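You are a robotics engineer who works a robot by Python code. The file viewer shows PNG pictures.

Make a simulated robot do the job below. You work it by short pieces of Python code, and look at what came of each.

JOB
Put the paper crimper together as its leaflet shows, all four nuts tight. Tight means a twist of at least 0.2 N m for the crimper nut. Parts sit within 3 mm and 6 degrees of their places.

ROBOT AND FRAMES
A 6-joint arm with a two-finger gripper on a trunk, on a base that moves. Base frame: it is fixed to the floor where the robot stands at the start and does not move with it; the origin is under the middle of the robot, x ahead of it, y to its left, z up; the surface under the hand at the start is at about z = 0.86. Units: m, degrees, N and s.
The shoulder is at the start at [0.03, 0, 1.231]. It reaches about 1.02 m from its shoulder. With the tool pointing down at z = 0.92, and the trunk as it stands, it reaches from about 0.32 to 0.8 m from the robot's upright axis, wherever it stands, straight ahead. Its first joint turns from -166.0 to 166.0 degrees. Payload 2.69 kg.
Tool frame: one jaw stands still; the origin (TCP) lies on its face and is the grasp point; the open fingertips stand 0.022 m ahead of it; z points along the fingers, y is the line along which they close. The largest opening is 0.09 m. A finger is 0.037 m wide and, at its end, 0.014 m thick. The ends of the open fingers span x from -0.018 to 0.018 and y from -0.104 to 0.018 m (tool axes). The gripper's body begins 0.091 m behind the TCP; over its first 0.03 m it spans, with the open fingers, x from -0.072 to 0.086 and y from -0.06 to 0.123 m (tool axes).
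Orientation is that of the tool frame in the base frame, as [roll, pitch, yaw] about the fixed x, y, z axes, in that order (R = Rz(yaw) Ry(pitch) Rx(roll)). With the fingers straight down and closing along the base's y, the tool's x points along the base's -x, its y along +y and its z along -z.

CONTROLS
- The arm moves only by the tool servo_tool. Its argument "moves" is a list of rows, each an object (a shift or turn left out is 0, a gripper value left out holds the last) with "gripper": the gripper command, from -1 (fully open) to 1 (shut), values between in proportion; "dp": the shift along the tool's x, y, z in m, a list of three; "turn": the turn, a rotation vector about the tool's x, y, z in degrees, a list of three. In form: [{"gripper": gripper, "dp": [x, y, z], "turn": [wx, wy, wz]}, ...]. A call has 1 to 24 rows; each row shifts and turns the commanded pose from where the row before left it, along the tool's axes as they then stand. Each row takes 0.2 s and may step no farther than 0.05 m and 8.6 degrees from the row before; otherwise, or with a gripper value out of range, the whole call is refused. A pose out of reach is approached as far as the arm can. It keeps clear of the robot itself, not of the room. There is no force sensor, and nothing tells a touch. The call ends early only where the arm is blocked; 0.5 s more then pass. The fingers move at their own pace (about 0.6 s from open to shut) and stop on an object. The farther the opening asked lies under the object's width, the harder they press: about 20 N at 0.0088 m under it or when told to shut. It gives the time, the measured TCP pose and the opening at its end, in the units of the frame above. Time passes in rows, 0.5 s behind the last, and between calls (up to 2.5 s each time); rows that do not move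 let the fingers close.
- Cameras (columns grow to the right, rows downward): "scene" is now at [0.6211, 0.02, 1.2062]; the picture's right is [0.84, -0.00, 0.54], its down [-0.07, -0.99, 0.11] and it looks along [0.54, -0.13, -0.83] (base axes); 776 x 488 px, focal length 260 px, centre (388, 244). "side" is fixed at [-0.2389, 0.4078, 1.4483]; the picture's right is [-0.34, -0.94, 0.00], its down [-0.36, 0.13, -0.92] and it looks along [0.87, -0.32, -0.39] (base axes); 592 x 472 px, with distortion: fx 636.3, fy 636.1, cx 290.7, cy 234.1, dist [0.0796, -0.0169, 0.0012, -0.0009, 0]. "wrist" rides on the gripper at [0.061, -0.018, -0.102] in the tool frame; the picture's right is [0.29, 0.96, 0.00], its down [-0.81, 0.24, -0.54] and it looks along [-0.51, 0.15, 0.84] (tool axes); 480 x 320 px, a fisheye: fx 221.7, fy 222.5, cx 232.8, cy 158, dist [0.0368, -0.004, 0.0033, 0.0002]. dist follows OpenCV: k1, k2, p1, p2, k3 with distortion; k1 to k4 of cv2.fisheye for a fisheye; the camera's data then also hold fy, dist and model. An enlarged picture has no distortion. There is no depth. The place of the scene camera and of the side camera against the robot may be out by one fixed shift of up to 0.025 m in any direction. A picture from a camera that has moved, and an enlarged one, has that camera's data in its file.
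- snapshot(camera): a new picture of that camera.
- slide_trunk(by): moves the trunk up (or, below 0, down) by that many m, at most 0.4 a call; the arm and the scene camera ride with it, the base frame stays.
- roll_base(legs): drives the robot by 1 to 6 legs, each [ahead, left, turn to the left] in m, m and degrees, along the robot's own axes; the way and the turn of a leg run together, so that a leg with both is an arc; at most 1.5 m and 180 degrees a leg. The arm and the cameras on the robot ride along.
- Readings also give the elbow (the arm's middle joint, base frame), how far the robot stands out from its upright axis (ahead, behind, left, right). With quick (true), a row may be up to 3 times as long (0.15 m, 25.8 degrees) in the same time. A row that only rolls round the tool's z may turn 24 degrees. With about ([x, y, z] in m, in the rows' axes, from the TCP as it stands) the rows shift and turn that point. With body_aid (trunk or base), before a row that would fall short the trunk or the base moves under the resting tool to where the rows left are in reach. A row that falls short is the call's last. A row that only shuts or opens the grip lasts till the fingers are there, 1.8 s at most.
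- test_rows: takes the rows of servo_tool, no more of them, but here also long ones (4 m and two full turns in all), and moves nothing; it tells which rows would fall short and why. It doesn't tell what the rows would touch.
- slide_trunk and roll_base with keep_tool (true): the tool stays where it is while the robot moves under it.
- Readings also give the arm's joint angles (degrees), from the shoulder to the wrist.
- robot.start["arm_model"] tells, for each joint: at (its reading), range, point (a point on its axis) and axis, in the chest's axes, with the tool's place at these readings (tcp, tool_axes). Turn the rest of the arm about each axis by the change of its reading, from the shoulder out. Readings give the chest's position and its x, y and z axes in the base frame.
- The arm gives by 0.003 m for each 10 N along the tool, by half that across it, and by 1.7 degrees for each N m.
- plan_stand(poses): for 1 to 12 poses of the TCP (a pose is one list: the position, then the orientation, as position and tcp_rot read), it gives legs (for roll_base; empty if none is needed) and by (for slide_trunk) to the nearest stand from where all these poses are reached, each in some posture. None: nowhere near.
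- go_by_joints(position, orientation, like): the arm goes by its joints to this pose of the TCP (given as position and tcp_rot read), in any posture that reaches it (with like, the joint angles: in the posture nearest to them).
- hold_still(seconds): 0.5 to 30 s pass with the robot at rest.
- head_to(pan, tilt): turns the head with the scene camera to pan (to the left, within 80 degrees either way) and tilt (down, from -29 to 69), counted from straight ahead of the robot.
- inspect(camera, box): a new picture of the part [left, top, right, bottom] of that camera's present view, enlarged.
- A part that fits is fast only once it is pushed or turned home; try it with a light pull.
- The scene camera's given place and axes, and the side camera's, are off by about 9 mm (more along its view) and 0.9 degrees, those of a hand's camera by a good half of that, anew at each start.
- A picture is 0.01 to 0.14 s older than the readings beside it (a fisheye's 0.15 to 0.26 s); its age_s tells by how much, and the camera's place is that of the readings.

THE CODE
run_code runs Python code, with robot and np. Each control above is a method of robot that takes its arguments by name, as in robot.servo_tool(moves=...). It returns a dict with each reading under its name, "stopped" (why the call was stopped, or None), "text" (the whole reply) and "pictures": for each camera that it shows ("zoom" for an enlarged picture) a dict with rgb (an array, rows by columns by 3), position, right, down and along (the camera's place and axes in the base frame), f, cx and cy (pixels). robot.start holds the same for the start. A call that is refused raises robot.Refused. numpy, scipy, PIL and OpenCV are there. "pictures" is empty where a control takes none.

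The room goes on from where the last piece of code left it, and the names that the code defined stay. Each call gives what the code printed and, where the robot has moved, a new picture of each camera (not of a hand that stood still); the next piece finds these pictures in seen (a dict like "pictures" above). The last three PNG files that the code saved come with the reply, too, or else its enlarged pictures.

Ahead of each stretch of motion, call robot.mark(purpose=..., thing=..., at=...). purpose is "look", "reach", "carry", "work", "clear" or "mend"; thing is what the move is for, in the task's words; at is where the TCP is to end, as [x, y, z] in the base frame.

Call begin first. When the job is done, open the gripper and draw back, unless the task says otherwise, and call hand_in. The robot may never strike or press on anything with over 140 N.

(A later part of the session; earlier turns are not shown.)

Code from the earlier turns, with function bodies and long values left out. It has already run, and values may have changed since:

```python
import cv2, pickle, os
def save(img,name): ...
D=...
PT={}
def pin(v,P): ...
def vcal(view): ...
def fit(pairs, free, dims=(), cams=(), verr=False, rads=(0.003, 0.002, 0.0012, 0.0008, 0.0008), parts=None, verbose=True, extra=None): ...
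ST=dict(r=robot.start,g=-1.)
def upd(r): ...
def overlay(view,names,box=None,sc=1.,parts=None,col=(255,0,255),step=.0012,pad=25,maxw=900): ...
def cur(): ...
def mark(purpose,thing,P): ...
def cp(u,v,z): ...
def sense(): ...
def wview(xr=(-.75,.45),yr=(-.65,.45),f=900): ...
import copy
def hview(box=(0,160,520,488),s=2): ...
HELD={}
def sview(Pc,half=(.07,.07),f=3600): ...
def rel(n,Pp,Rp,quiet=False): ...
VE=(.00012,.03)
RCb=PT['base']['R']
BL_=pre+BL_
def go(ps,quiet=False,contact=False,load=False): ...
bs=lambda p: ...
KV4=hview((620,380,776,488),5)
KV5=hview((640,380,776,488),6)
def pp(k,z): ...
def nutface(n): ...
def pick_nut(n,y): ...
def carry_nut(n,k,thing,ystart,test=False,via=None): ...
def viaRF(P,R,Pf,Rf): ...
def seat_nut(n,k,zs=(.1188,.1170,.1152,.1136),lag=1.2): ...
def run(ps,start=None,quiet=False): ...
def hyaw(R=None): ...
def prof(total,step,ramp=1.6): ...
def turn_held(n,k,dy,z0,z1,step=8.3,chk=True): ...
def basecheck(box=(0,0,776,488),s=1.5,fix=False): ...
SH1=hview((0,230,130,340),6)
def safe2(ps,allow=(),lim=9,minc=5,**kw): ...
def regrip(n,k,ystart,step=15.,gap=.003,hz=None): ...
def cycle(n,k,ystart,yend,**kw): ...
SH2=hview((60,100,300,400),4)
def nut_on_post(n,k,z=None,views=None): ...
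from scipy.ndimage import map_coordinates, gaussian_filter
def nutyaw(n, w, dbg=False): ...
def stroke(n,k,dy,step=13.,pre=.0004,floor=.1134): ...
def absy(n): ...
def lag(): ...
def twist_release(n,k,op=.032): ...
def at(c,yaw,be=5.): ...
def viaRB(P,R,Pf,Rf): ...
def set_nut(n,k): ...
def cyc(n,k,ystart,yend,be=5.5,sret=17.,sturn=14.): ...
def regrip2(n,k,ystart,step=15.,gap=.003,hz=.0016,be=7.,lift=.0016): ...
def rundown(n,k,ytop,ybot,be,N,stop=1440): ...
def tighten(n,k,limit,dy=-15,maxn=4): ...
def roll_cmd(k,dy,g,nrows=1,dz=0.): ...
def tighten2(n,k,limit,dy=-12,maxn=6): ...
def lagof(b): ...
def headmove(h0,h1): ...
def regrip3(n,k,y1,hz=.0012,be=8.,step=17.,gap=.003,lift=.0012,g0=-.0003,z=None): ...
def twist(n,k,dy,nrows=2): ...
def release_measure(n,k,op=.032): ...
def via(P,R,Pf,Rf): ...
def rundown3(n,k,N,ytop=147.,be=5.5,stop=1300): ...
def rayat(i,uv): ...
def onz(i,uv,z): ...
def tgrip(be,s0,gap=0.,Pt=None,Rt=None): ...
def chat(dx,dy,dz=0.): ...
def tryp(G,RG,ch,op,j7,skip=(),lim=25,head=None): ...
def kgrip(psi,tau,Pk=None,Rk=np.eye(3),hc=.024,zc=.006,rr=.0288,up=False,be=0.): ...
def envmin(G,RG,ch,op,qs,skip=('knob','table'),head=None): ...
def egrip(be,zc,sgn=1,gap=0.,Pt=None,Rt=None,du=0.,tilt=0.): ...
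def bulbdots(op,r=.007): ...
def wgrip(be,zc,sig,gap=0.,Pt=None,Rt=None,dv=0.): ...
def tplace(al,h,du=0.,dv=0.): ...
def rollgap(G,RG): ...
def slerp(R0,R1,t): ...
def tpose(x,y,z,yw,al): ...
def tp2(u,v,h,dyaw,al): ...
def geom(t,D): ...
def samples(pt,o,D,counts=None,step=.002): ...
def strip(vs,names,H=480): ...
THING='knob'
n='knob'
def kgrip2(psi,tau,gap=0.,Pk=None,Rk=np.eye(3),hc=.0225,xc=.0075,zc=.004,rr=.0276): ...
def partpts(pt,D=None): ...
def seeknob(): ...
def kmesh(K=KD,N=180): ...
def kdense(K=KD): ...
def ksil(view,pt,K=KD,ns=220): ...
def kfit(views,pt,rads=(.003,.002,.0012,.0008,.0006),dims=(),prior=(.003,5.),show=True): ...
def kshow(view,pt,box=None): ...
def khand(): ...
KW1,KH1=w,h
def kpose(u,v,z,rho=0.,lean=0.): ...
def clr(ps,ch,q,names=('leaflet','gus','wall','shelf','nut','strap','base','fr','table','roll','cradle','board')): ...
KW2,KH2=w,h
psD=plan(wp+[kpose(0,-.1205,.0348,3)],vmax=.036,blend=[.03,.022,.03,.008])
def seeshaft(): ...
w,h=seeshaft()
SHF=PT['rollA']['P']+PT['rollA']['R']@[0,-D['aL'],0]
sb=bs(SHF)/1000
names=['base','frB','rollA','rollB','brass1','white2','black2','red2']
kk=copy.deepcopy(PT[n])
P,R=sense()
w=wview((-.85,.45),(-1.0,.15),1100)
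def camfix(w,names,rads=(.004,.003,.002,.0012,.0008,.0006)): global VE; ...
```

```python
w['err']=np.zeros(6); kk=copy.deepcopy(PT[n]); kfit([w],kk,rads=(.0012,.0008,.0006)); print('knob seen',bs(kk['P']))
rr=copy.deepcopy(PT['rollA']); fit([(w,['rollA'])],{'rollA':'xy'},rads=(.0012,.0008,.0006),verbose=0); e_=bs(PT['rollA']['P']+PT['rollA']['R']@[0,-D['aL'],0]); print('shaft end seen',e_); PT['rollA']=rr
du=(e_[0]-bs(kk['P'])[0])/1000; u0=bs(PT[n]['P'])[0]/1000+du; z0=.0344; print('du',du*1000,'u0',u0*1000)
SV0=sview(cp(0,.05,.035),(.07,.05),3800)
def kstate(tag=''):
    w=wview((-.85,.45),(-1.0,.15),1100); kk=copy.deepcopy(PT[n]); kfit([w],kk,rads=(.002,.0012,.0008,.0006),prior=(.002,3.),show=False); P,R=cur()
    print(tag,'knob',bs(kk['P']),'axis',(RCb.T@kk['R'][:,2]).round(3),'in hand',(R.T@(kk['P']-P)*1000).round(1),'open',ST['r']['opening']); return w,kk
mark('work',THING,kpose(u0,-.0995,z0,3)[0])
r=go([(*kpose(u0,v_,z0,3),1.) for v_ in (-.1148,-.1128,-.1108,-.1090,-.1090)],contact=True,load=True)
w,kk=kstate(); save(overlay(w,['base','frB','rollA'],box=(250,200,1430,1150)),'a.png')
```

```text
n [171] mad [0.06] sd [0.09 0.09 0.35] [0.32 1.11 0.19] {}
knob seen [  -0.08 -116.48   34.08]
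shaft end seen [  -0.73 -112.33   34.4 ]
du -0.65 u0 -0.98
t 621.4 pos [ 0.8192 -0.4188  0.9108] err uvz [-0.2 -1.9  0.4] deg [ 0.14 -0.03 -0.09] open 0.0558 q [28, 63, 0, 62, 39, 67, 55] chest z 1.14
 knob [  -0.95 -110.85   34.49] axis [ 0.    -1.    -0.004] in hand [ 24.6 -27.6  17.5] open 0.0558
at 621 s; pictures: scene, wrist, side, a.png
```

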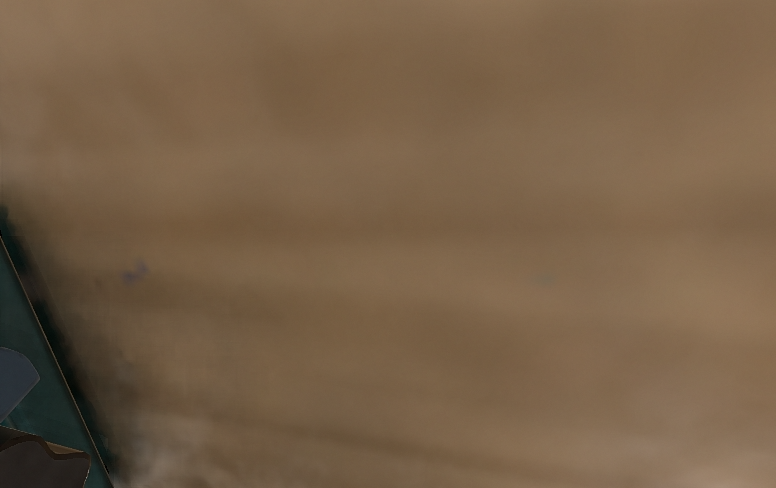

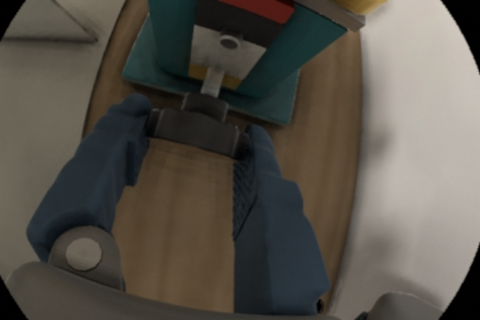

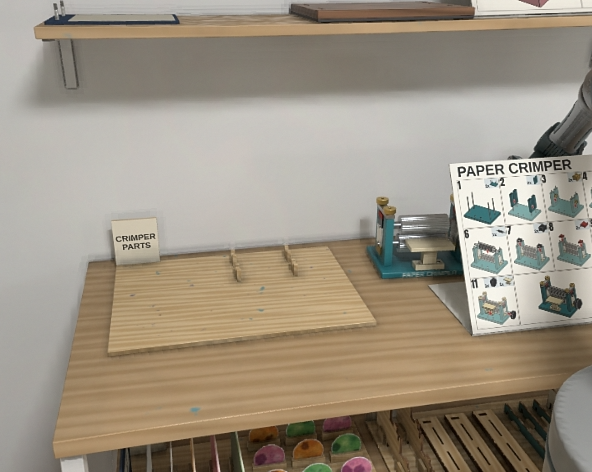

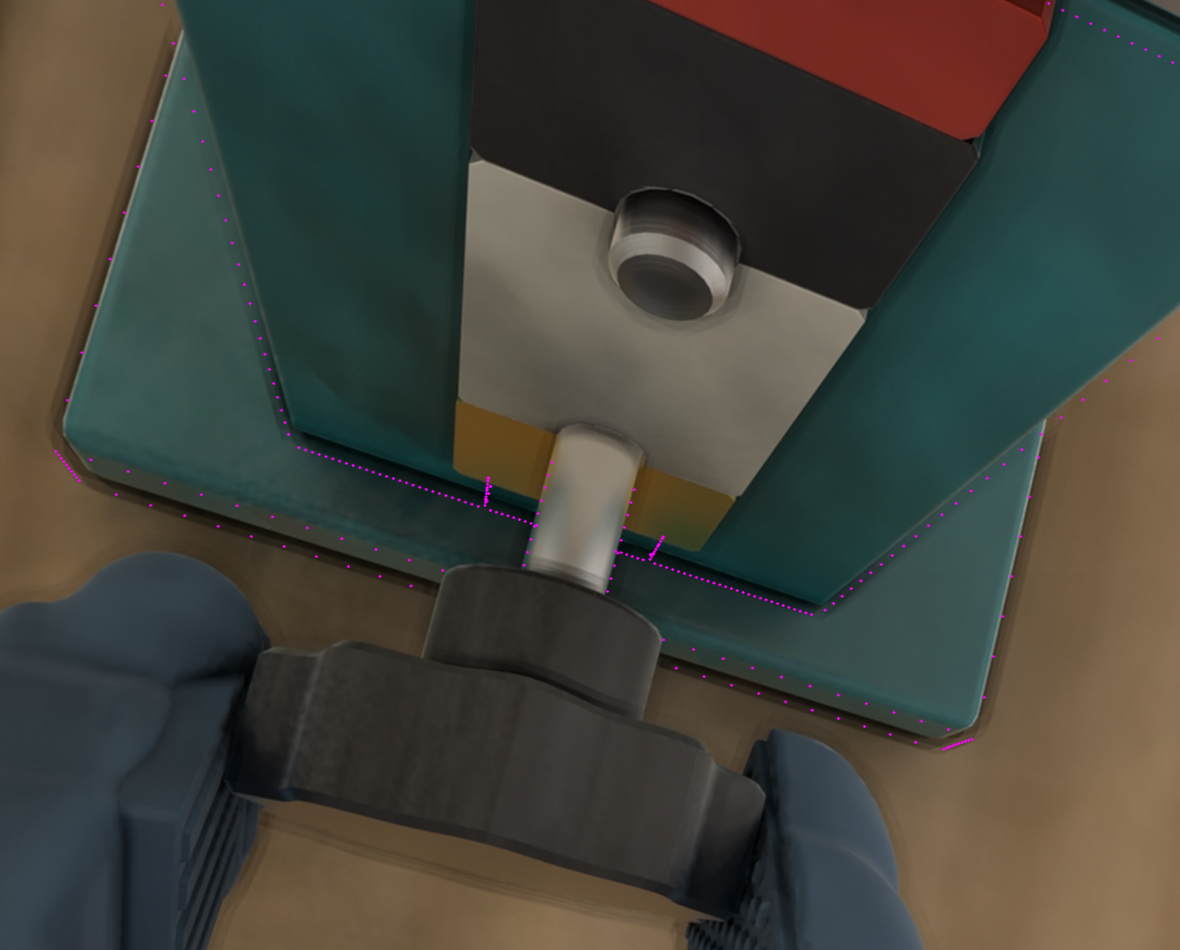

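```python
SV1=sview(cp(0,.05,.035),(.07,.05),3800)
def shift(a,b,Pc,half=22):
    uv=pin(vcal(a),np.array([Pc]))[0].round().astype(int); A=a['rgb'].astype(np.float32).mean(2); B=b['rgb'].astype(np.float32).mean(2); x,y=uv; M=np.eye(2,3,dtype=np.float32); M[0,2],M[1,2]=x-half,y-half
    cc,M=cv2.findTransformECC(A[y-half:y+half,x-half:x+half],B,M,cv2.MOTION_TRANSLATION,(3,60,1e-5),None,3); d=np.array([M[0,2]-(x-half),M[1,2]-(y-half)])
    Jv=(pin(vcal(a),np.array([Pc+RCb[:,1]*.001]))[0]-pin(vcal(a),np.array([Pc]))[0]); return round(float(d@Jv/(Jv@Jv)),2),d.round(1)
PTS={'base corner':cp(-.066,.095,0),'frame foot':cp(-.04,.08,.004),'lower shaft end':cp(0,.094,.0344),'lower barrel end':cp(-.014,.05,.030),'table foot':cp(-.067,.03,.012)}
def shifts(a,b):
    for k_,p in PTS.items():
        try: print('  ',k_,shift(a,b,p))
        except Exception as e: print('  ',k_,'?')
shifts(SV0,SV1)
z=wview((-.30,.05),(-.45,-.1),2600); save(np.clip(z['rgb'].astype(float)*1.7,0,255).astype(np.uint8),'a.png')
save(np.hstack([cv2.resize(x['rgb'],None,fx=1.7,fy=1.7,interpolation=cv2.INTER_CUBIC) for x in (SV0,SV1)]),'b.png')
save(np.hstack([cv2.resize(x['rgb'],None,fx=600/x['rgb'].shape[0],fy=600/x['rgb'].shape[0],interpolation=cv2.INTER_AREA)[:600] for x in (SH1,SH2)]),'c.png')
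```

```text
base corner ?
   frame foot (-0.06, array([0.2, 0. ]))
   lower shaft end (0.28, array([-0.8, -0.4]))
   lower barrel end (1.36, array([-3.8,  0. ]))
   table foot (-0.01, array([0., 0.]))
at 621 s; pictures: a.png, b.png, c.png
```

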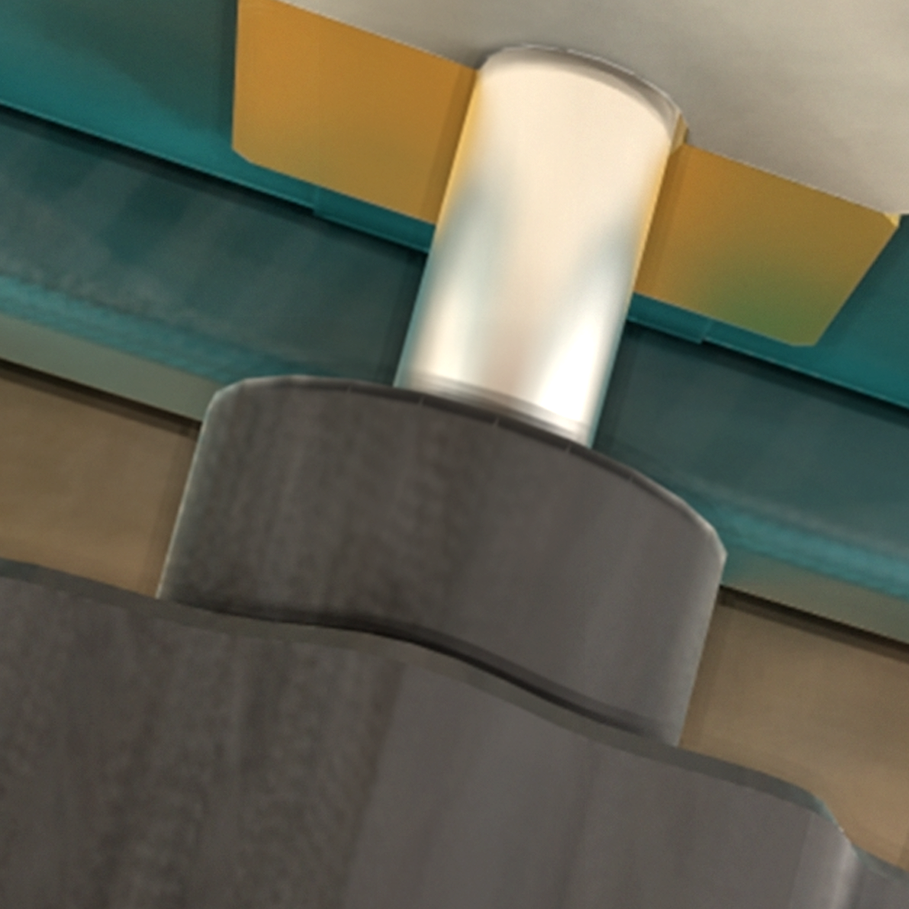

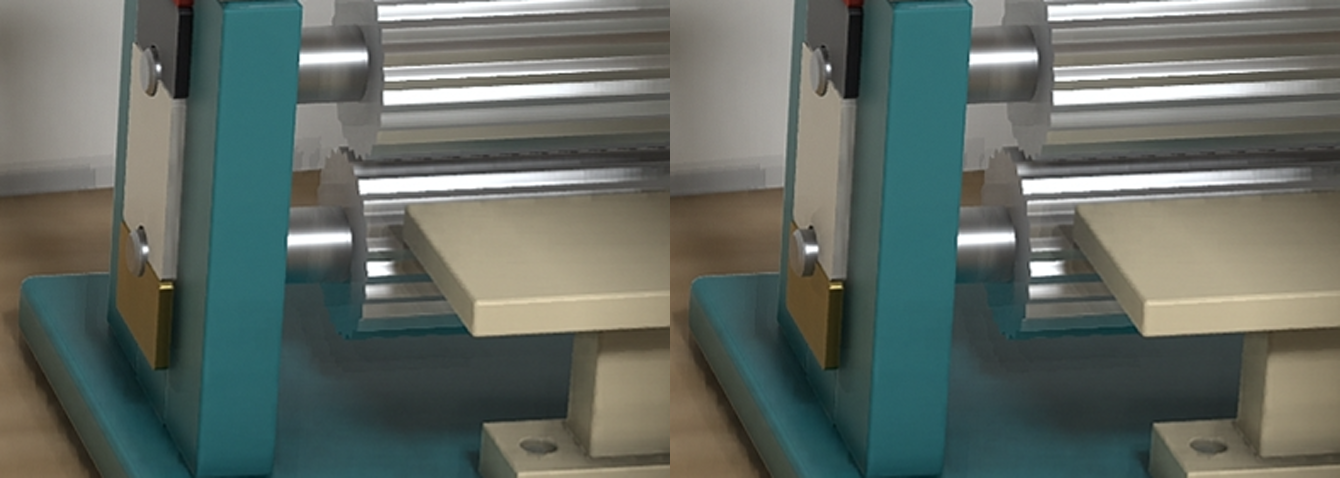

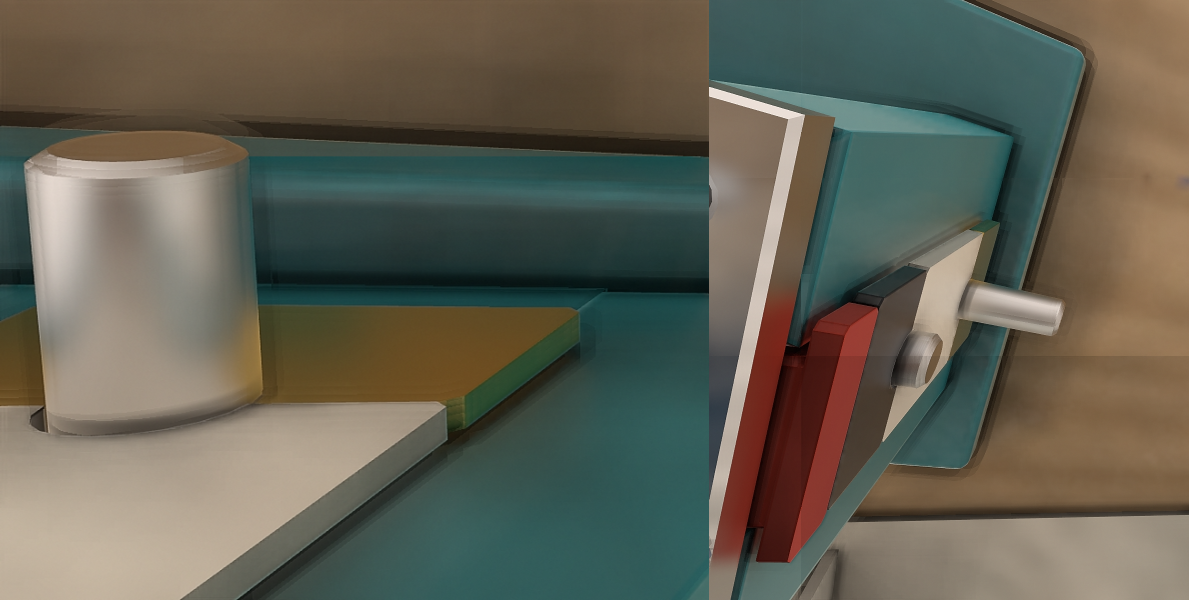

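```python
def cylprof(view,P0,ax,ts,R0,span=.0016):
    # brightness across both outlines of a cylinder, as a function of the ray's distance from the axis
    v=vcal(view); out=[]; rr=np.arange(R0-span,R0+span,.00004); img=view['rgb'].astype(float)
    for sg in(-1,1):
        acc=0
        for t in ts:
            c=P0+ax*t; w_=v['position']-c; w_=w_-ax*(w_@ax); d=np.linalg.norm(w_); w_/=d; s_=np.cross(ax,w_); ca=rr/d
            uv=pin(v,c+rr[:,None]*(w_*ca[:,None]+sg*s_*np.sqrt(1-ca*ca)[:,None])); acc=acc+np.stack([map_coordinates(img[...,k_],[uv[:,1],uv[:,0]],order=1) for k_ in range(3)],1)
        out.append(acc/len(ts))
    return rr,out
def plotp(items,W=640,H=150):
    rows=[]
    for nm,(rr,pr) in items:
        row=[]
        for p in pr:
            im=np.full((H,W,3),255,np.uint8); lo,hi=p.min()-2,p.max()+2
            for r_ in np.arange(np.ceil(rr[0]*2000)/2000,rr[-1],.0005): x=int((r_-rr[0])/(rr[-1]-rr[0])*W); cv2.line(im,(x,0),(x,H),(210,210,210)); cv2.putText(im,'%.1f'%(r_*1000),(x+2,H-4),0,.4,(0,0,0))
            for k_,c in enumerate(((255,0,0),(0,160,0),(0,0,255))): cv2.polylines(im,[np.c_[np.linspace(0,W,len(rr)),H-14-(p[:,k_]-lo)/(hi-lo)*(H-20)].astype(np.int32)],False,c)
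            cv2.putText(im,nm,(4,14),0,.5,(0,0,0)); row.append(im)
        rows.append(np.hstack(row))
    return np.vstack(rows)
Kb=np.array([.9544,.2629,.8677]); Z=np.array([0,0,1.]); P,R=cur()
def knobin(view): # knob pose in a stored wrist view, by the held offset
    v=vcal(view); v0=vcal(z); Rv,R0=np.c_[v['right'],v['down'],v['along']],np.c_[v0['right'],v0['down'],v0['along']]; T=Rv@R0.T
    return v['position']+T@(PT[n]['P']-v0['position']),T@PT[n]['R'][:,2]
sh=PT['rollA']['P']; sa=-PT['rollA']['R'][:,1]
items=[('KV4 hub',cylprof(KV4,Kb,Z,np.linspace(.003,.007,9),.013)),('KV5 hub',cylprof(KV5,Kb,Z,np.linspace(.003,.007,9),.013)),
 ('KW1 hub',cylprof(KW1,*knobin(KW1),np.linspace(.003,.009,15),.013)),('KW2 hub',cylprof(KW2,*knobin(KW2),np.linspace(.003,.009,15),.013)),('now hub',cylprof(z,*knobin(z),np.linspace(.003,.009,15),.013)),
 ('now shaft',cylprof(z,sh,sa,np.linspace(.103,.107,15),.005))]
save(plotp(items),'a.png'); print(bs(PT[n]['P']))
```

```text
[  -1.17 -110.86   34.84]
at 621 s; pictures: a.png
```

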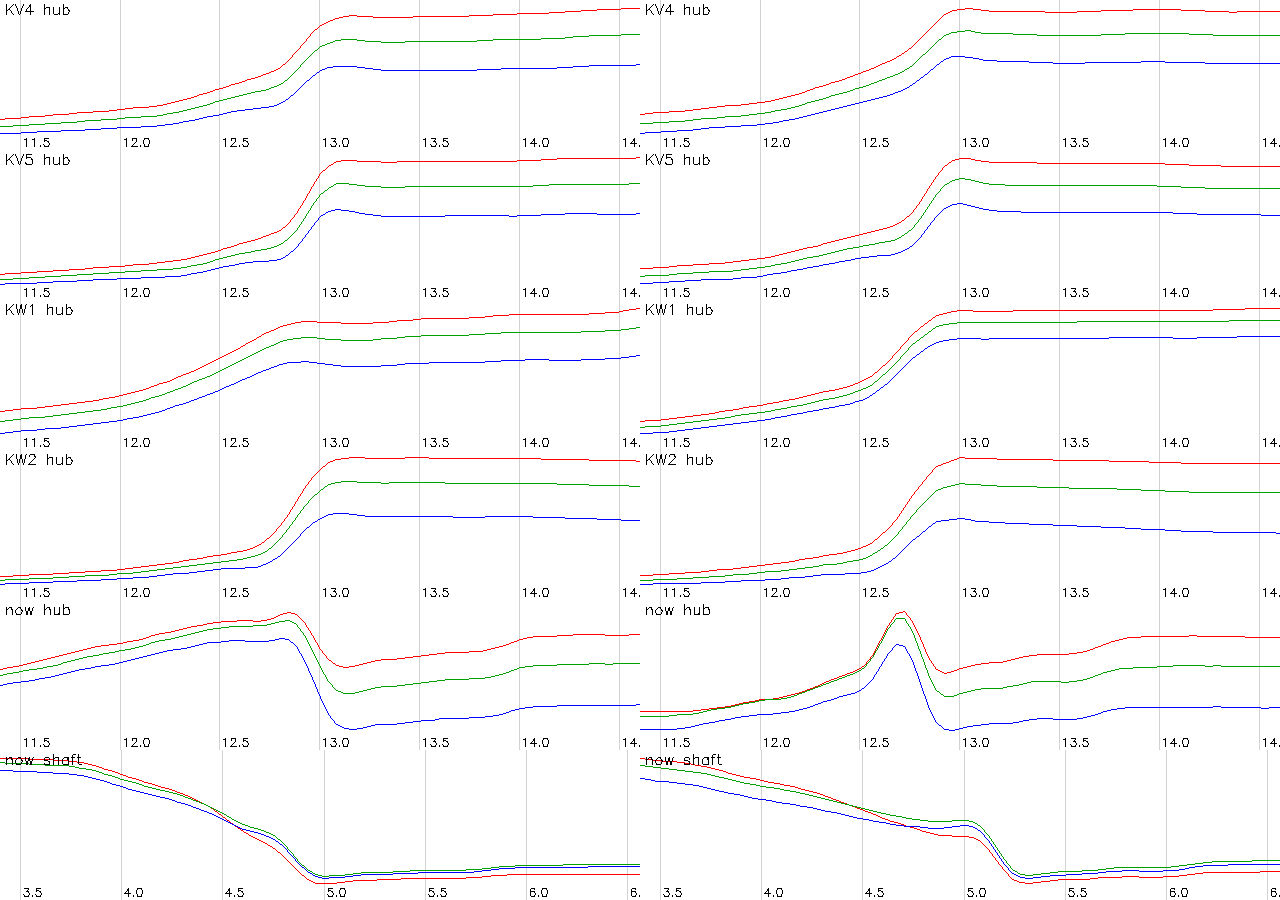

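```python
def nudge(ds,show=True):
    Pc,Rc_=ST['cmd']; ps=[]; acc=np.zeros(3)
    for d in ds: acc=acc+np.array(d)/1000; ps.append((Pc+RCb@acc,Rc_,1.))
    r=run(ps); BL_[-1].update(contact=True,load=True); ST['ksum']=ST.get('ksum',np.zeros(3))+acc*1000
    if show: print('t',r['t'],'cmd free',(np.array([u0*1000,-109.,34.4])+ST['ksum']).round(2),'knob',bs(PT[n]['P']),'open',r['opening'])
    return bs(PT[n]['P'])
ST['ksum']=np.zeros(3)
k0=nudge([(.1,-1.1,0),(.1,0,-.25),(0,0,-.25)])
if k0[1]<-110.45: k0=nudge([(0,0,-.25),(0,0,-.25)])
z=wview((-.30,.05),(-.45,-.1),2600); save(np.clip(z['rgb'].astype(float)*1.7,0,255).astype(np.uint8),'a.png')
```

```text
t 622.0 cmd free [  -0.78 -110.1    33.9 ] knob [  -1.01 -110.86   34.86] open 0.0558
t 622.6 cmd free [  -0.78 -110.1    33.4 ] knob [  -0.93 -110.84   34.77] open 0.0558
at 623 s; pictures: scene, wrist, side, a.png
```

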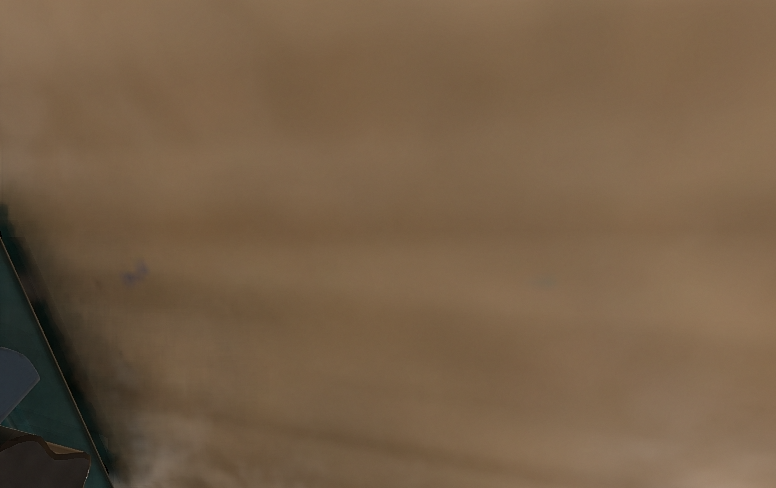

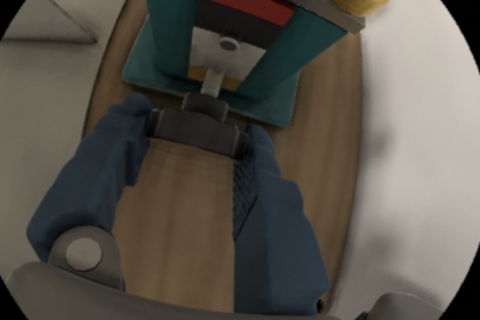

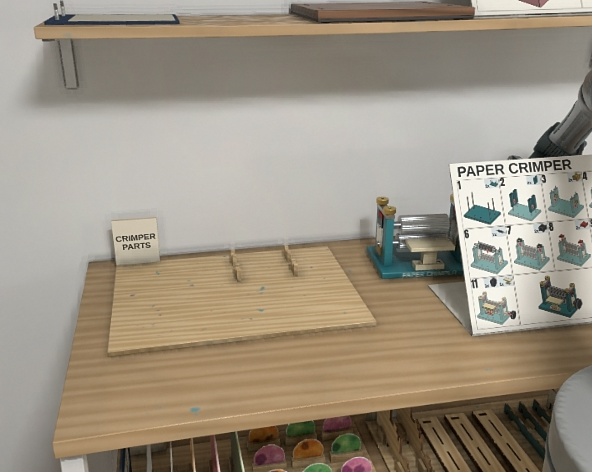

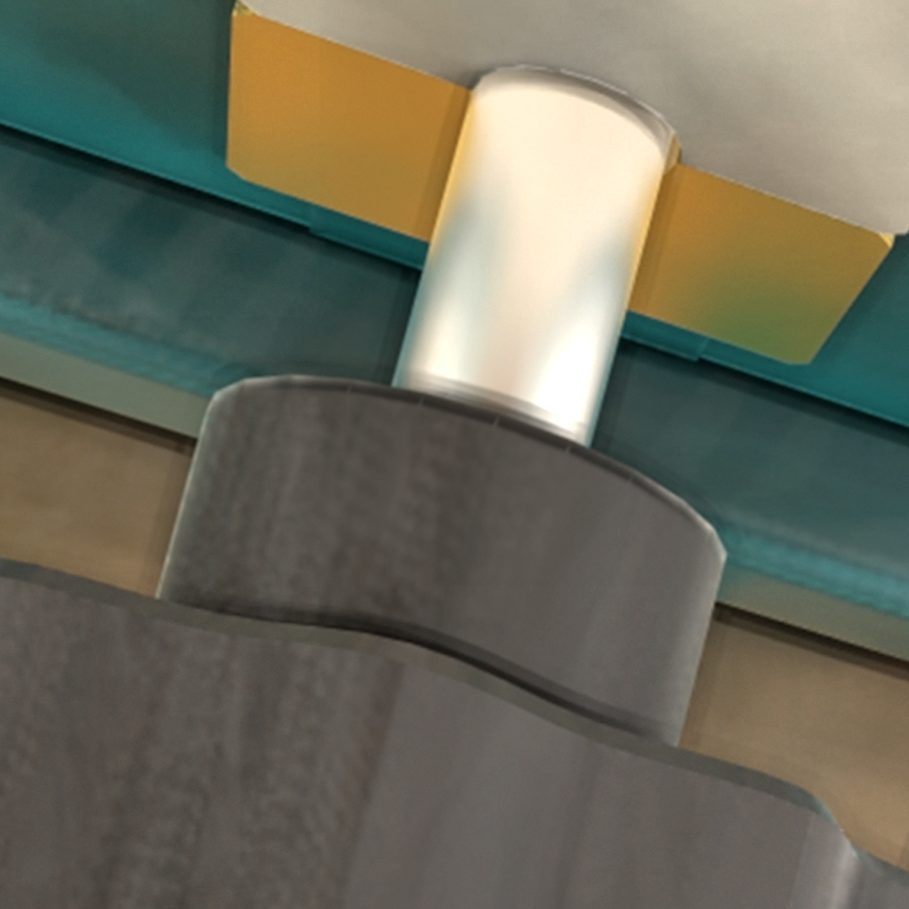

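```python
SV2=sview(cp(0,.05,.035),(.07,.05),3800); shifts(SV0,SV2)
k0=nudge([(-.05,-1.3,.5),(0,-1.4,0),(0,0,0)])
SV3=sview(cp(0,.05,.035),(.07,.05),3800); shifts(SV0,SV3)
z=wview((-.30,.05),(-.45,-.1),2600); save(np.clip(z['rgb'].astype(float)*1.7,0,255).astype(np.uint8),'a.png')
```

```text
base corner ?
   frame foot (1.33, array([-2.7, 19.7]))
   lower shaft end (0.31, array([-0.9, -0.4]))
   lower barrel end (1.49, array([-4.1, -0.1]))
   table foot (-0.02, array([0., 0.]))
t 623.6 cmd free [  -0.83 -112.8    33.9 ] knob [  -0.89 -113.22   34.02] open 0.0558
   base corner ?
   frame foot (1.38, array([-2.9, 17.9]))
   lower shaft end (0.31, array([-0.9, -0.4]))
   lower barrel end (1.5, array([-4.2,  0. ]))
   table foot (-0.02, array([0., 0.]))
at 624 s; pictures: scene, wrist, side, a.png
```

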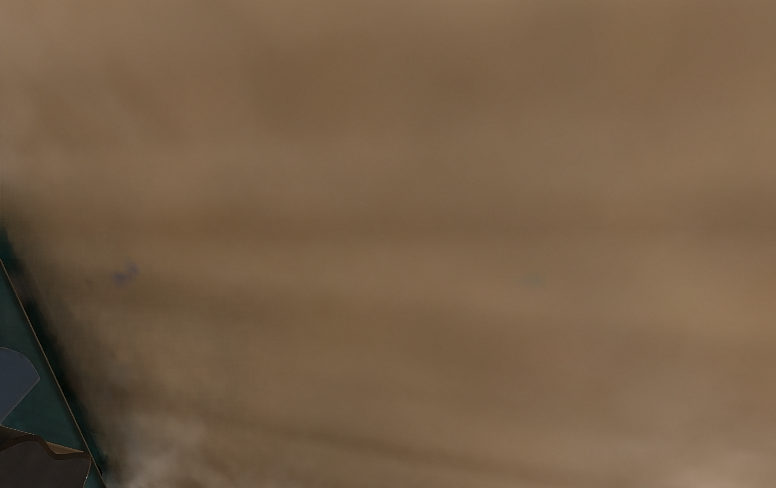

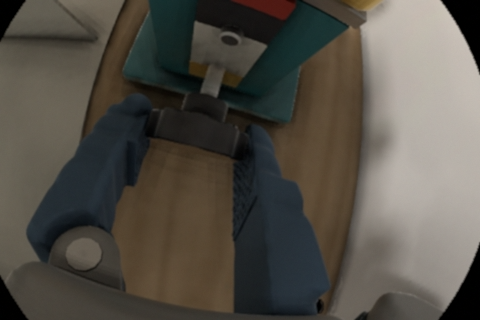

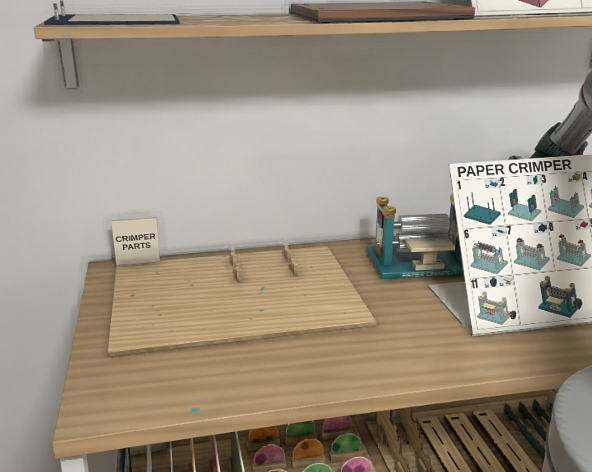

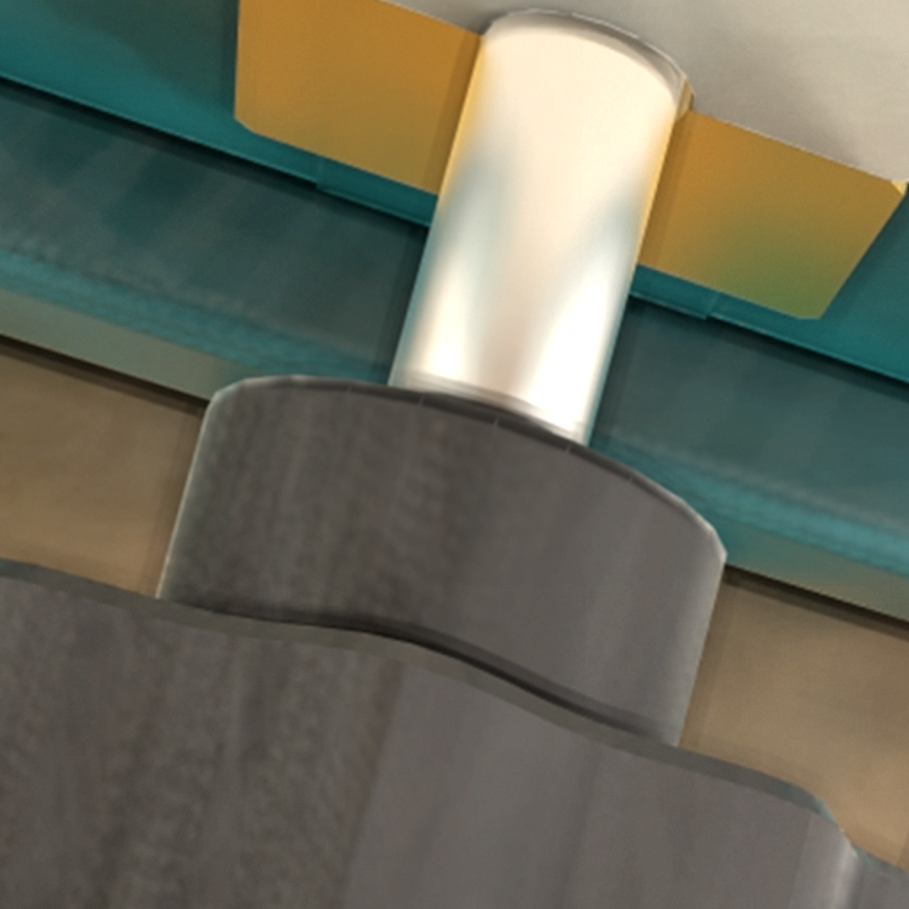

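```python
k0=nudge([(.05,1.2,0),(0,1.,0),(0,.8,0),(0,.8,0)])
z=wview((-.30,.05),(-.45,-.1),2600); save(np.clip(z['rgb'].astype(float)*1.7,0,255).astype(np.uint8),'a.png')
```

```text
t 624.4 cmd free [  -0.78 -109.     33.9 ] knob [  -0.78 -111.42   33.76] open 0.0558
at 624 s; pictures: scene, wrist, side, a.png
```

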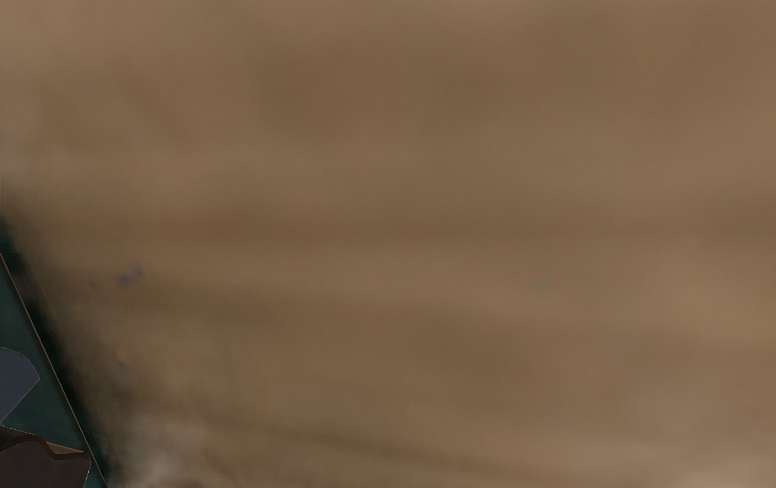

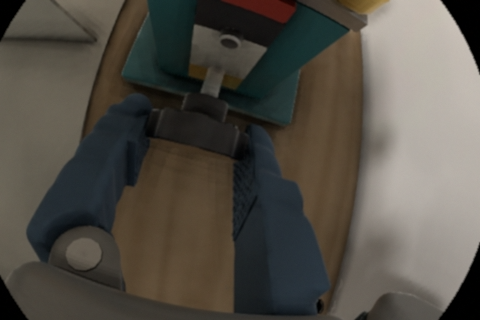

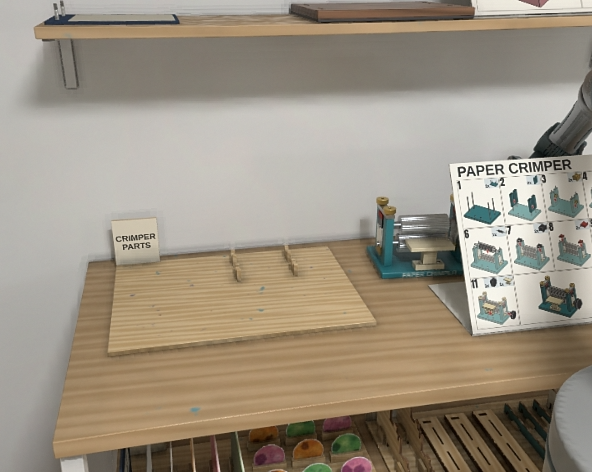

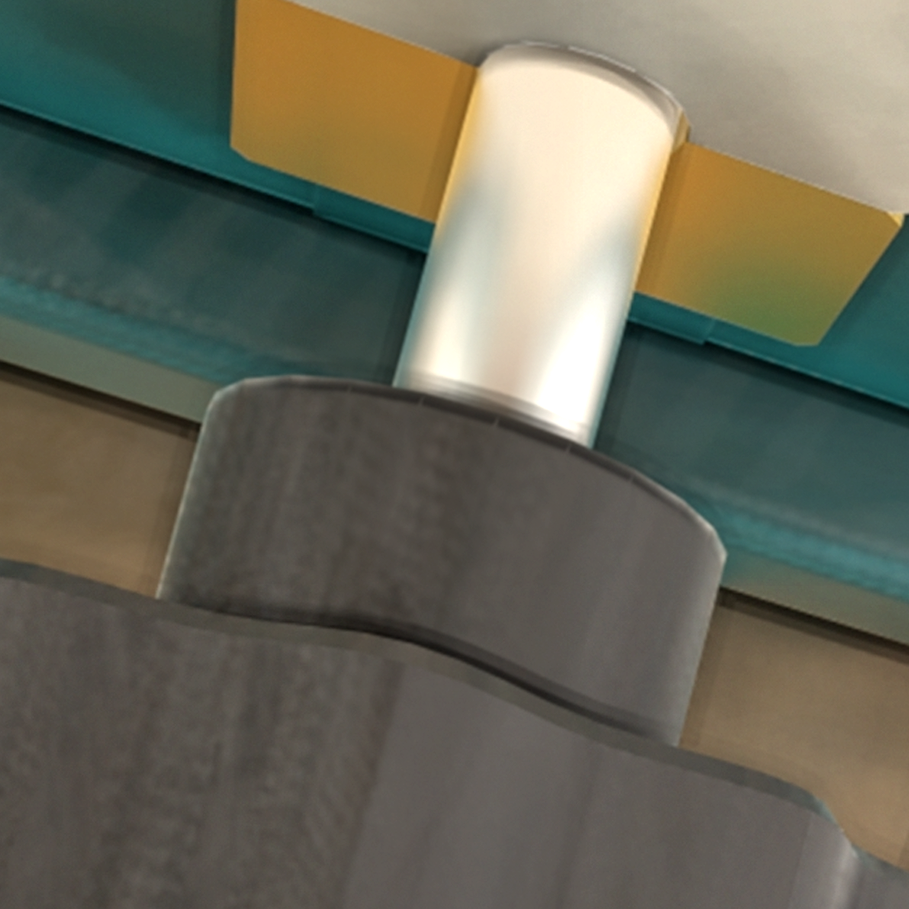

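```python
k0=nudge([(0,-3.0,.3),(0,-.2,1.0),(0,0,.6),(0,1.4,0),(0,1.,0),(0,1.,0),(0,.8,0)])
z=wview((-.30,.05),(-.45,-.1),2600); save(np.clip(z['rgb'].astype(float)*1.7,0,255).astype(np.uint8),'a.png')
```

```text
t 626.6 cmd free [  -0.78 -108.     35.8 ] knob [  -0.77 -107.92   35.66] open 0.0558
at 627 s; pictures: scene, wrist, side, a.png
```

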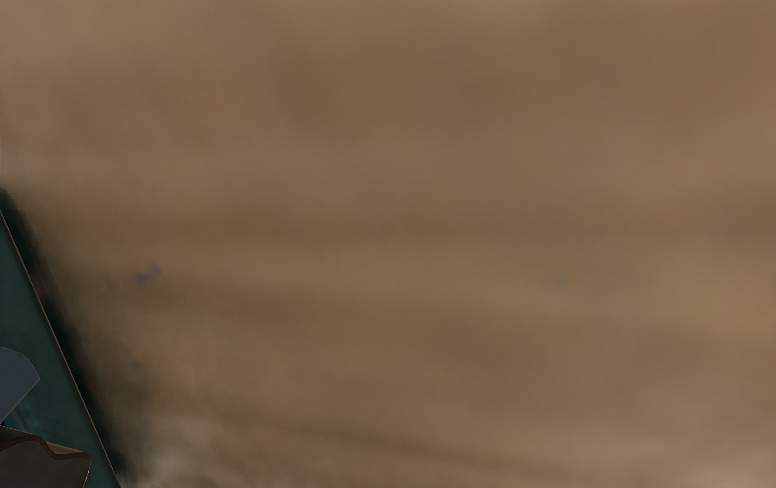

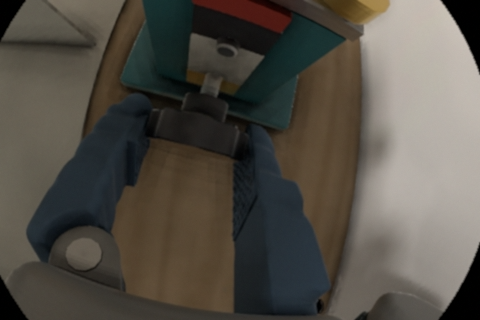

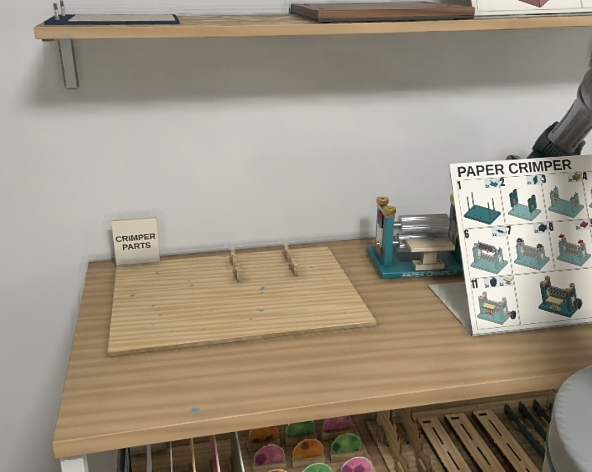

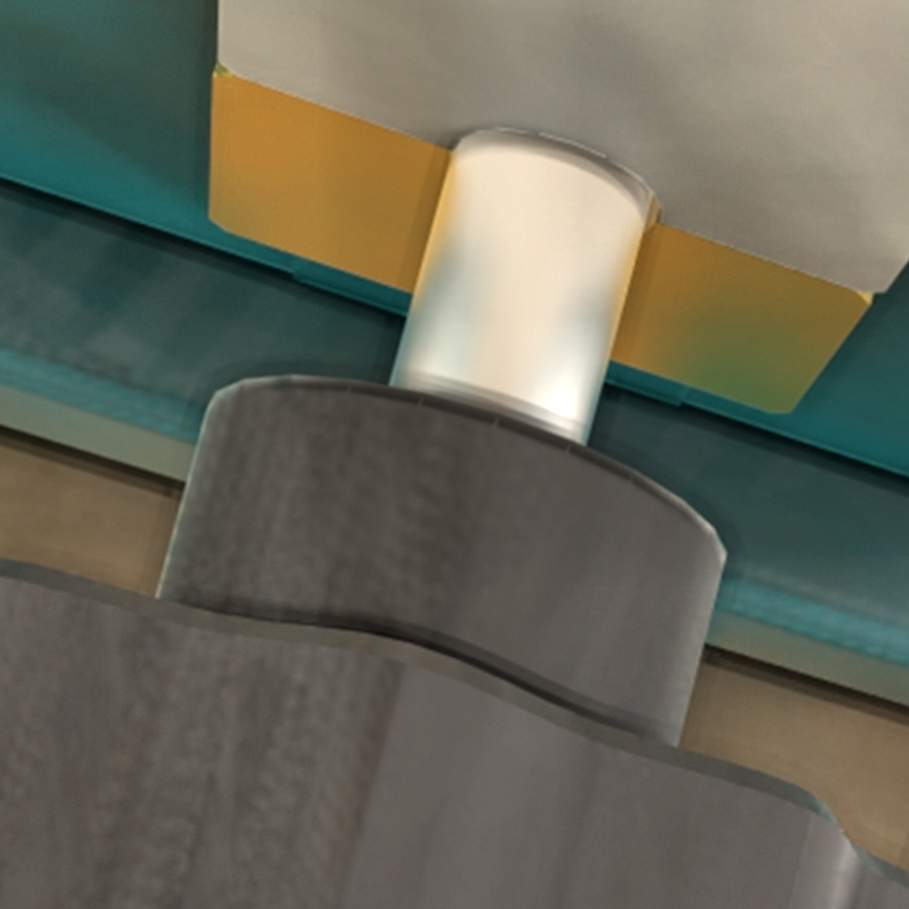

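```python
k0=nudge([(0,1.5,0),(0,2.,0),(0,2.,0),(0,1.5,0)])
for i in range(6):
    free=-109.+ST['ksum'][1]
    if free-k0[1]>1.0: break
    k0=nudge([(0,1.2,0),(0,1.,0)])
SV4=sview(cp(0,.05,.035),(.07,.05),3800); shifts(SV0,SV4)
w,kk=kstate(); save(np.clip(w['rgb'][200:1150,250:1430].astype(float)*1.5,0,255).astype(np.uint8),'a.png')
```

```text
t 627.8 cmd free [  -0.78 -101.     35.8 ] knob [  -0.31 -100.07   35.79] open 0.0558
t 628.4 cmd free [ -0.78 -98.8   35.8 ] knob [ -0.69 -98.77  35.62] open 0.0558
t 628.9 cmd free [ -0.78 -96.6   35.8 ] knob [ -0.3  -97.4   35.55] open 0.0558
t 629.6 cmd free [ -0.78 -94.4   35.8 ] knob [ -0.32 -96.91  35.57] open 0.0558
   base corner ?
   frame foot (0.86, array([-1.7, 13.3]))
   lower shaft end (0.81, array([-2.2, -0. ]))
   lower barrel end (2.15, array([-6. ,  0.2]))
   table foot (-0.04, array([0.1, 0. ]))
 knob [ -0.28 -96.95  35.44] axis [ 0.004 -1.     0.004] in hand [ 24.7 -27.8  17.3] open 0.0558
at 630 s; pictures: scene, wrist, side, a.png
```

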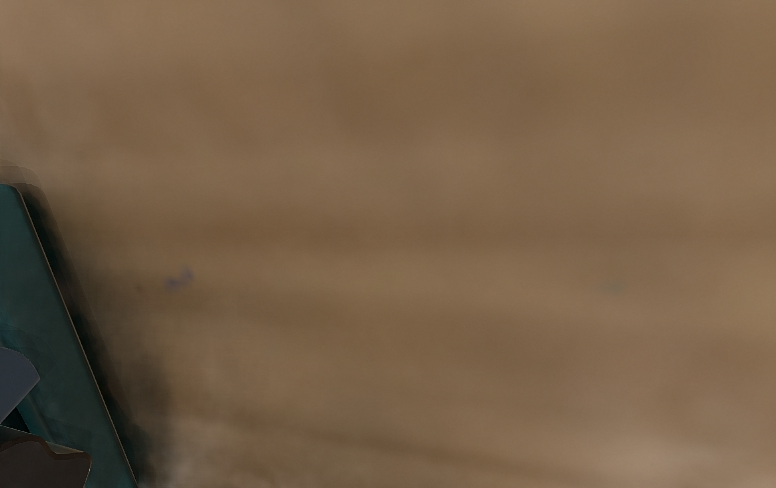

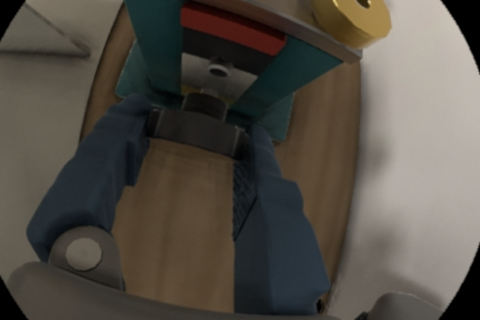

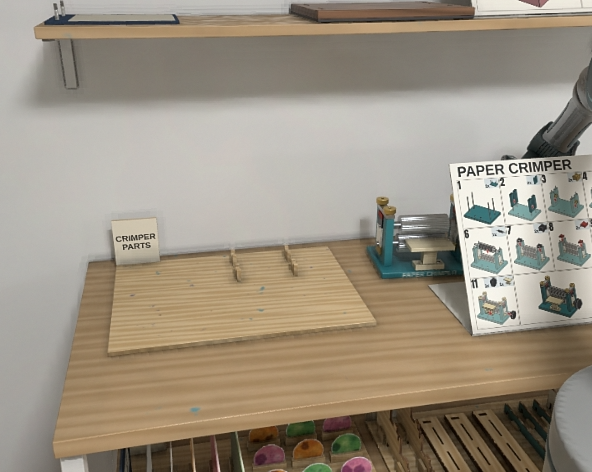

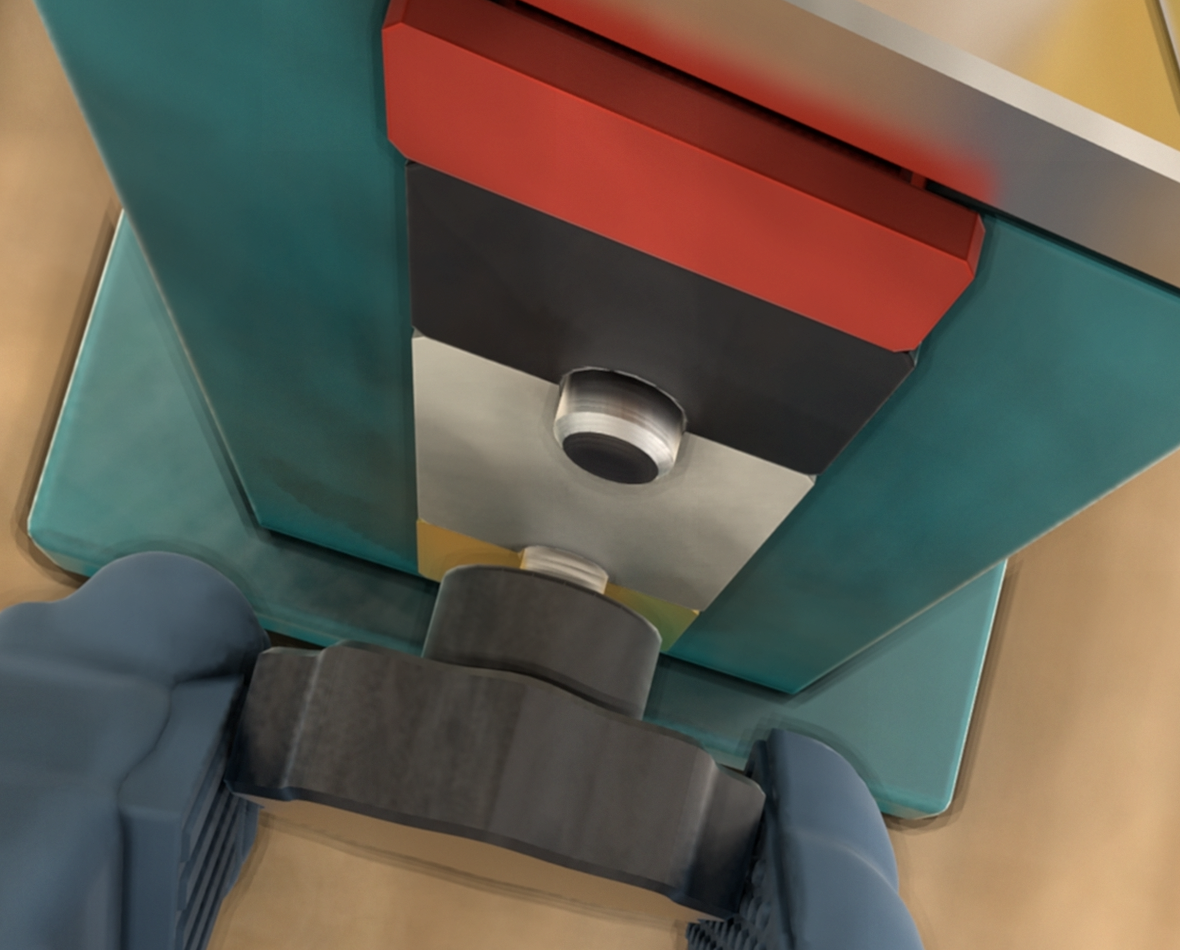

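```python
PTS={'lower barrel end':cp(-.014,.05,.030),'table foot':cp(-.067,.03,.012),'upper barrel end':cp(-.014,.05,.07)}
k0=nudge([(0,-2.2,0),(0,-1.2,0),(0,-.9,0),(0,0,0)])
SV5=sview(cp(0,.05,.035),(.07,.05),3800); shifts(SV0,SV5)
w,kk=kstate(); save(np.clip(w['rgb'][200:1150,250:1430].astype(float)*1.5,0,255).astype(np.uint8),'a.png')
save(np.hstack([cv2.resize(x['rgb'],None,fx=1.7,fy=1.7,interpolation=cv2.INTER_CUBIC) for x in (SV4,SV5)]),'b.png')
```

```text
t 630.5 cmd free [ -0.78 -98.7   35.8 ] knob [ -0.44 -96.87  35.49] open 0.0558
   lower barrel end (2.19, array([-6.1,  0.3]))
   table foot (-0.04, array([ 0.1, -0. ]))
   upper barrel end (0.27, array([-0.8,  0.1]))
 knob [ -0.38 -96.94  35.47] axis [ 0.002 -1.     0.003] in hand [ 24.7 -27.7  17.2] open 0.0558
at 631 s; pictures: scene, wrist, side, a.png, b.png
```

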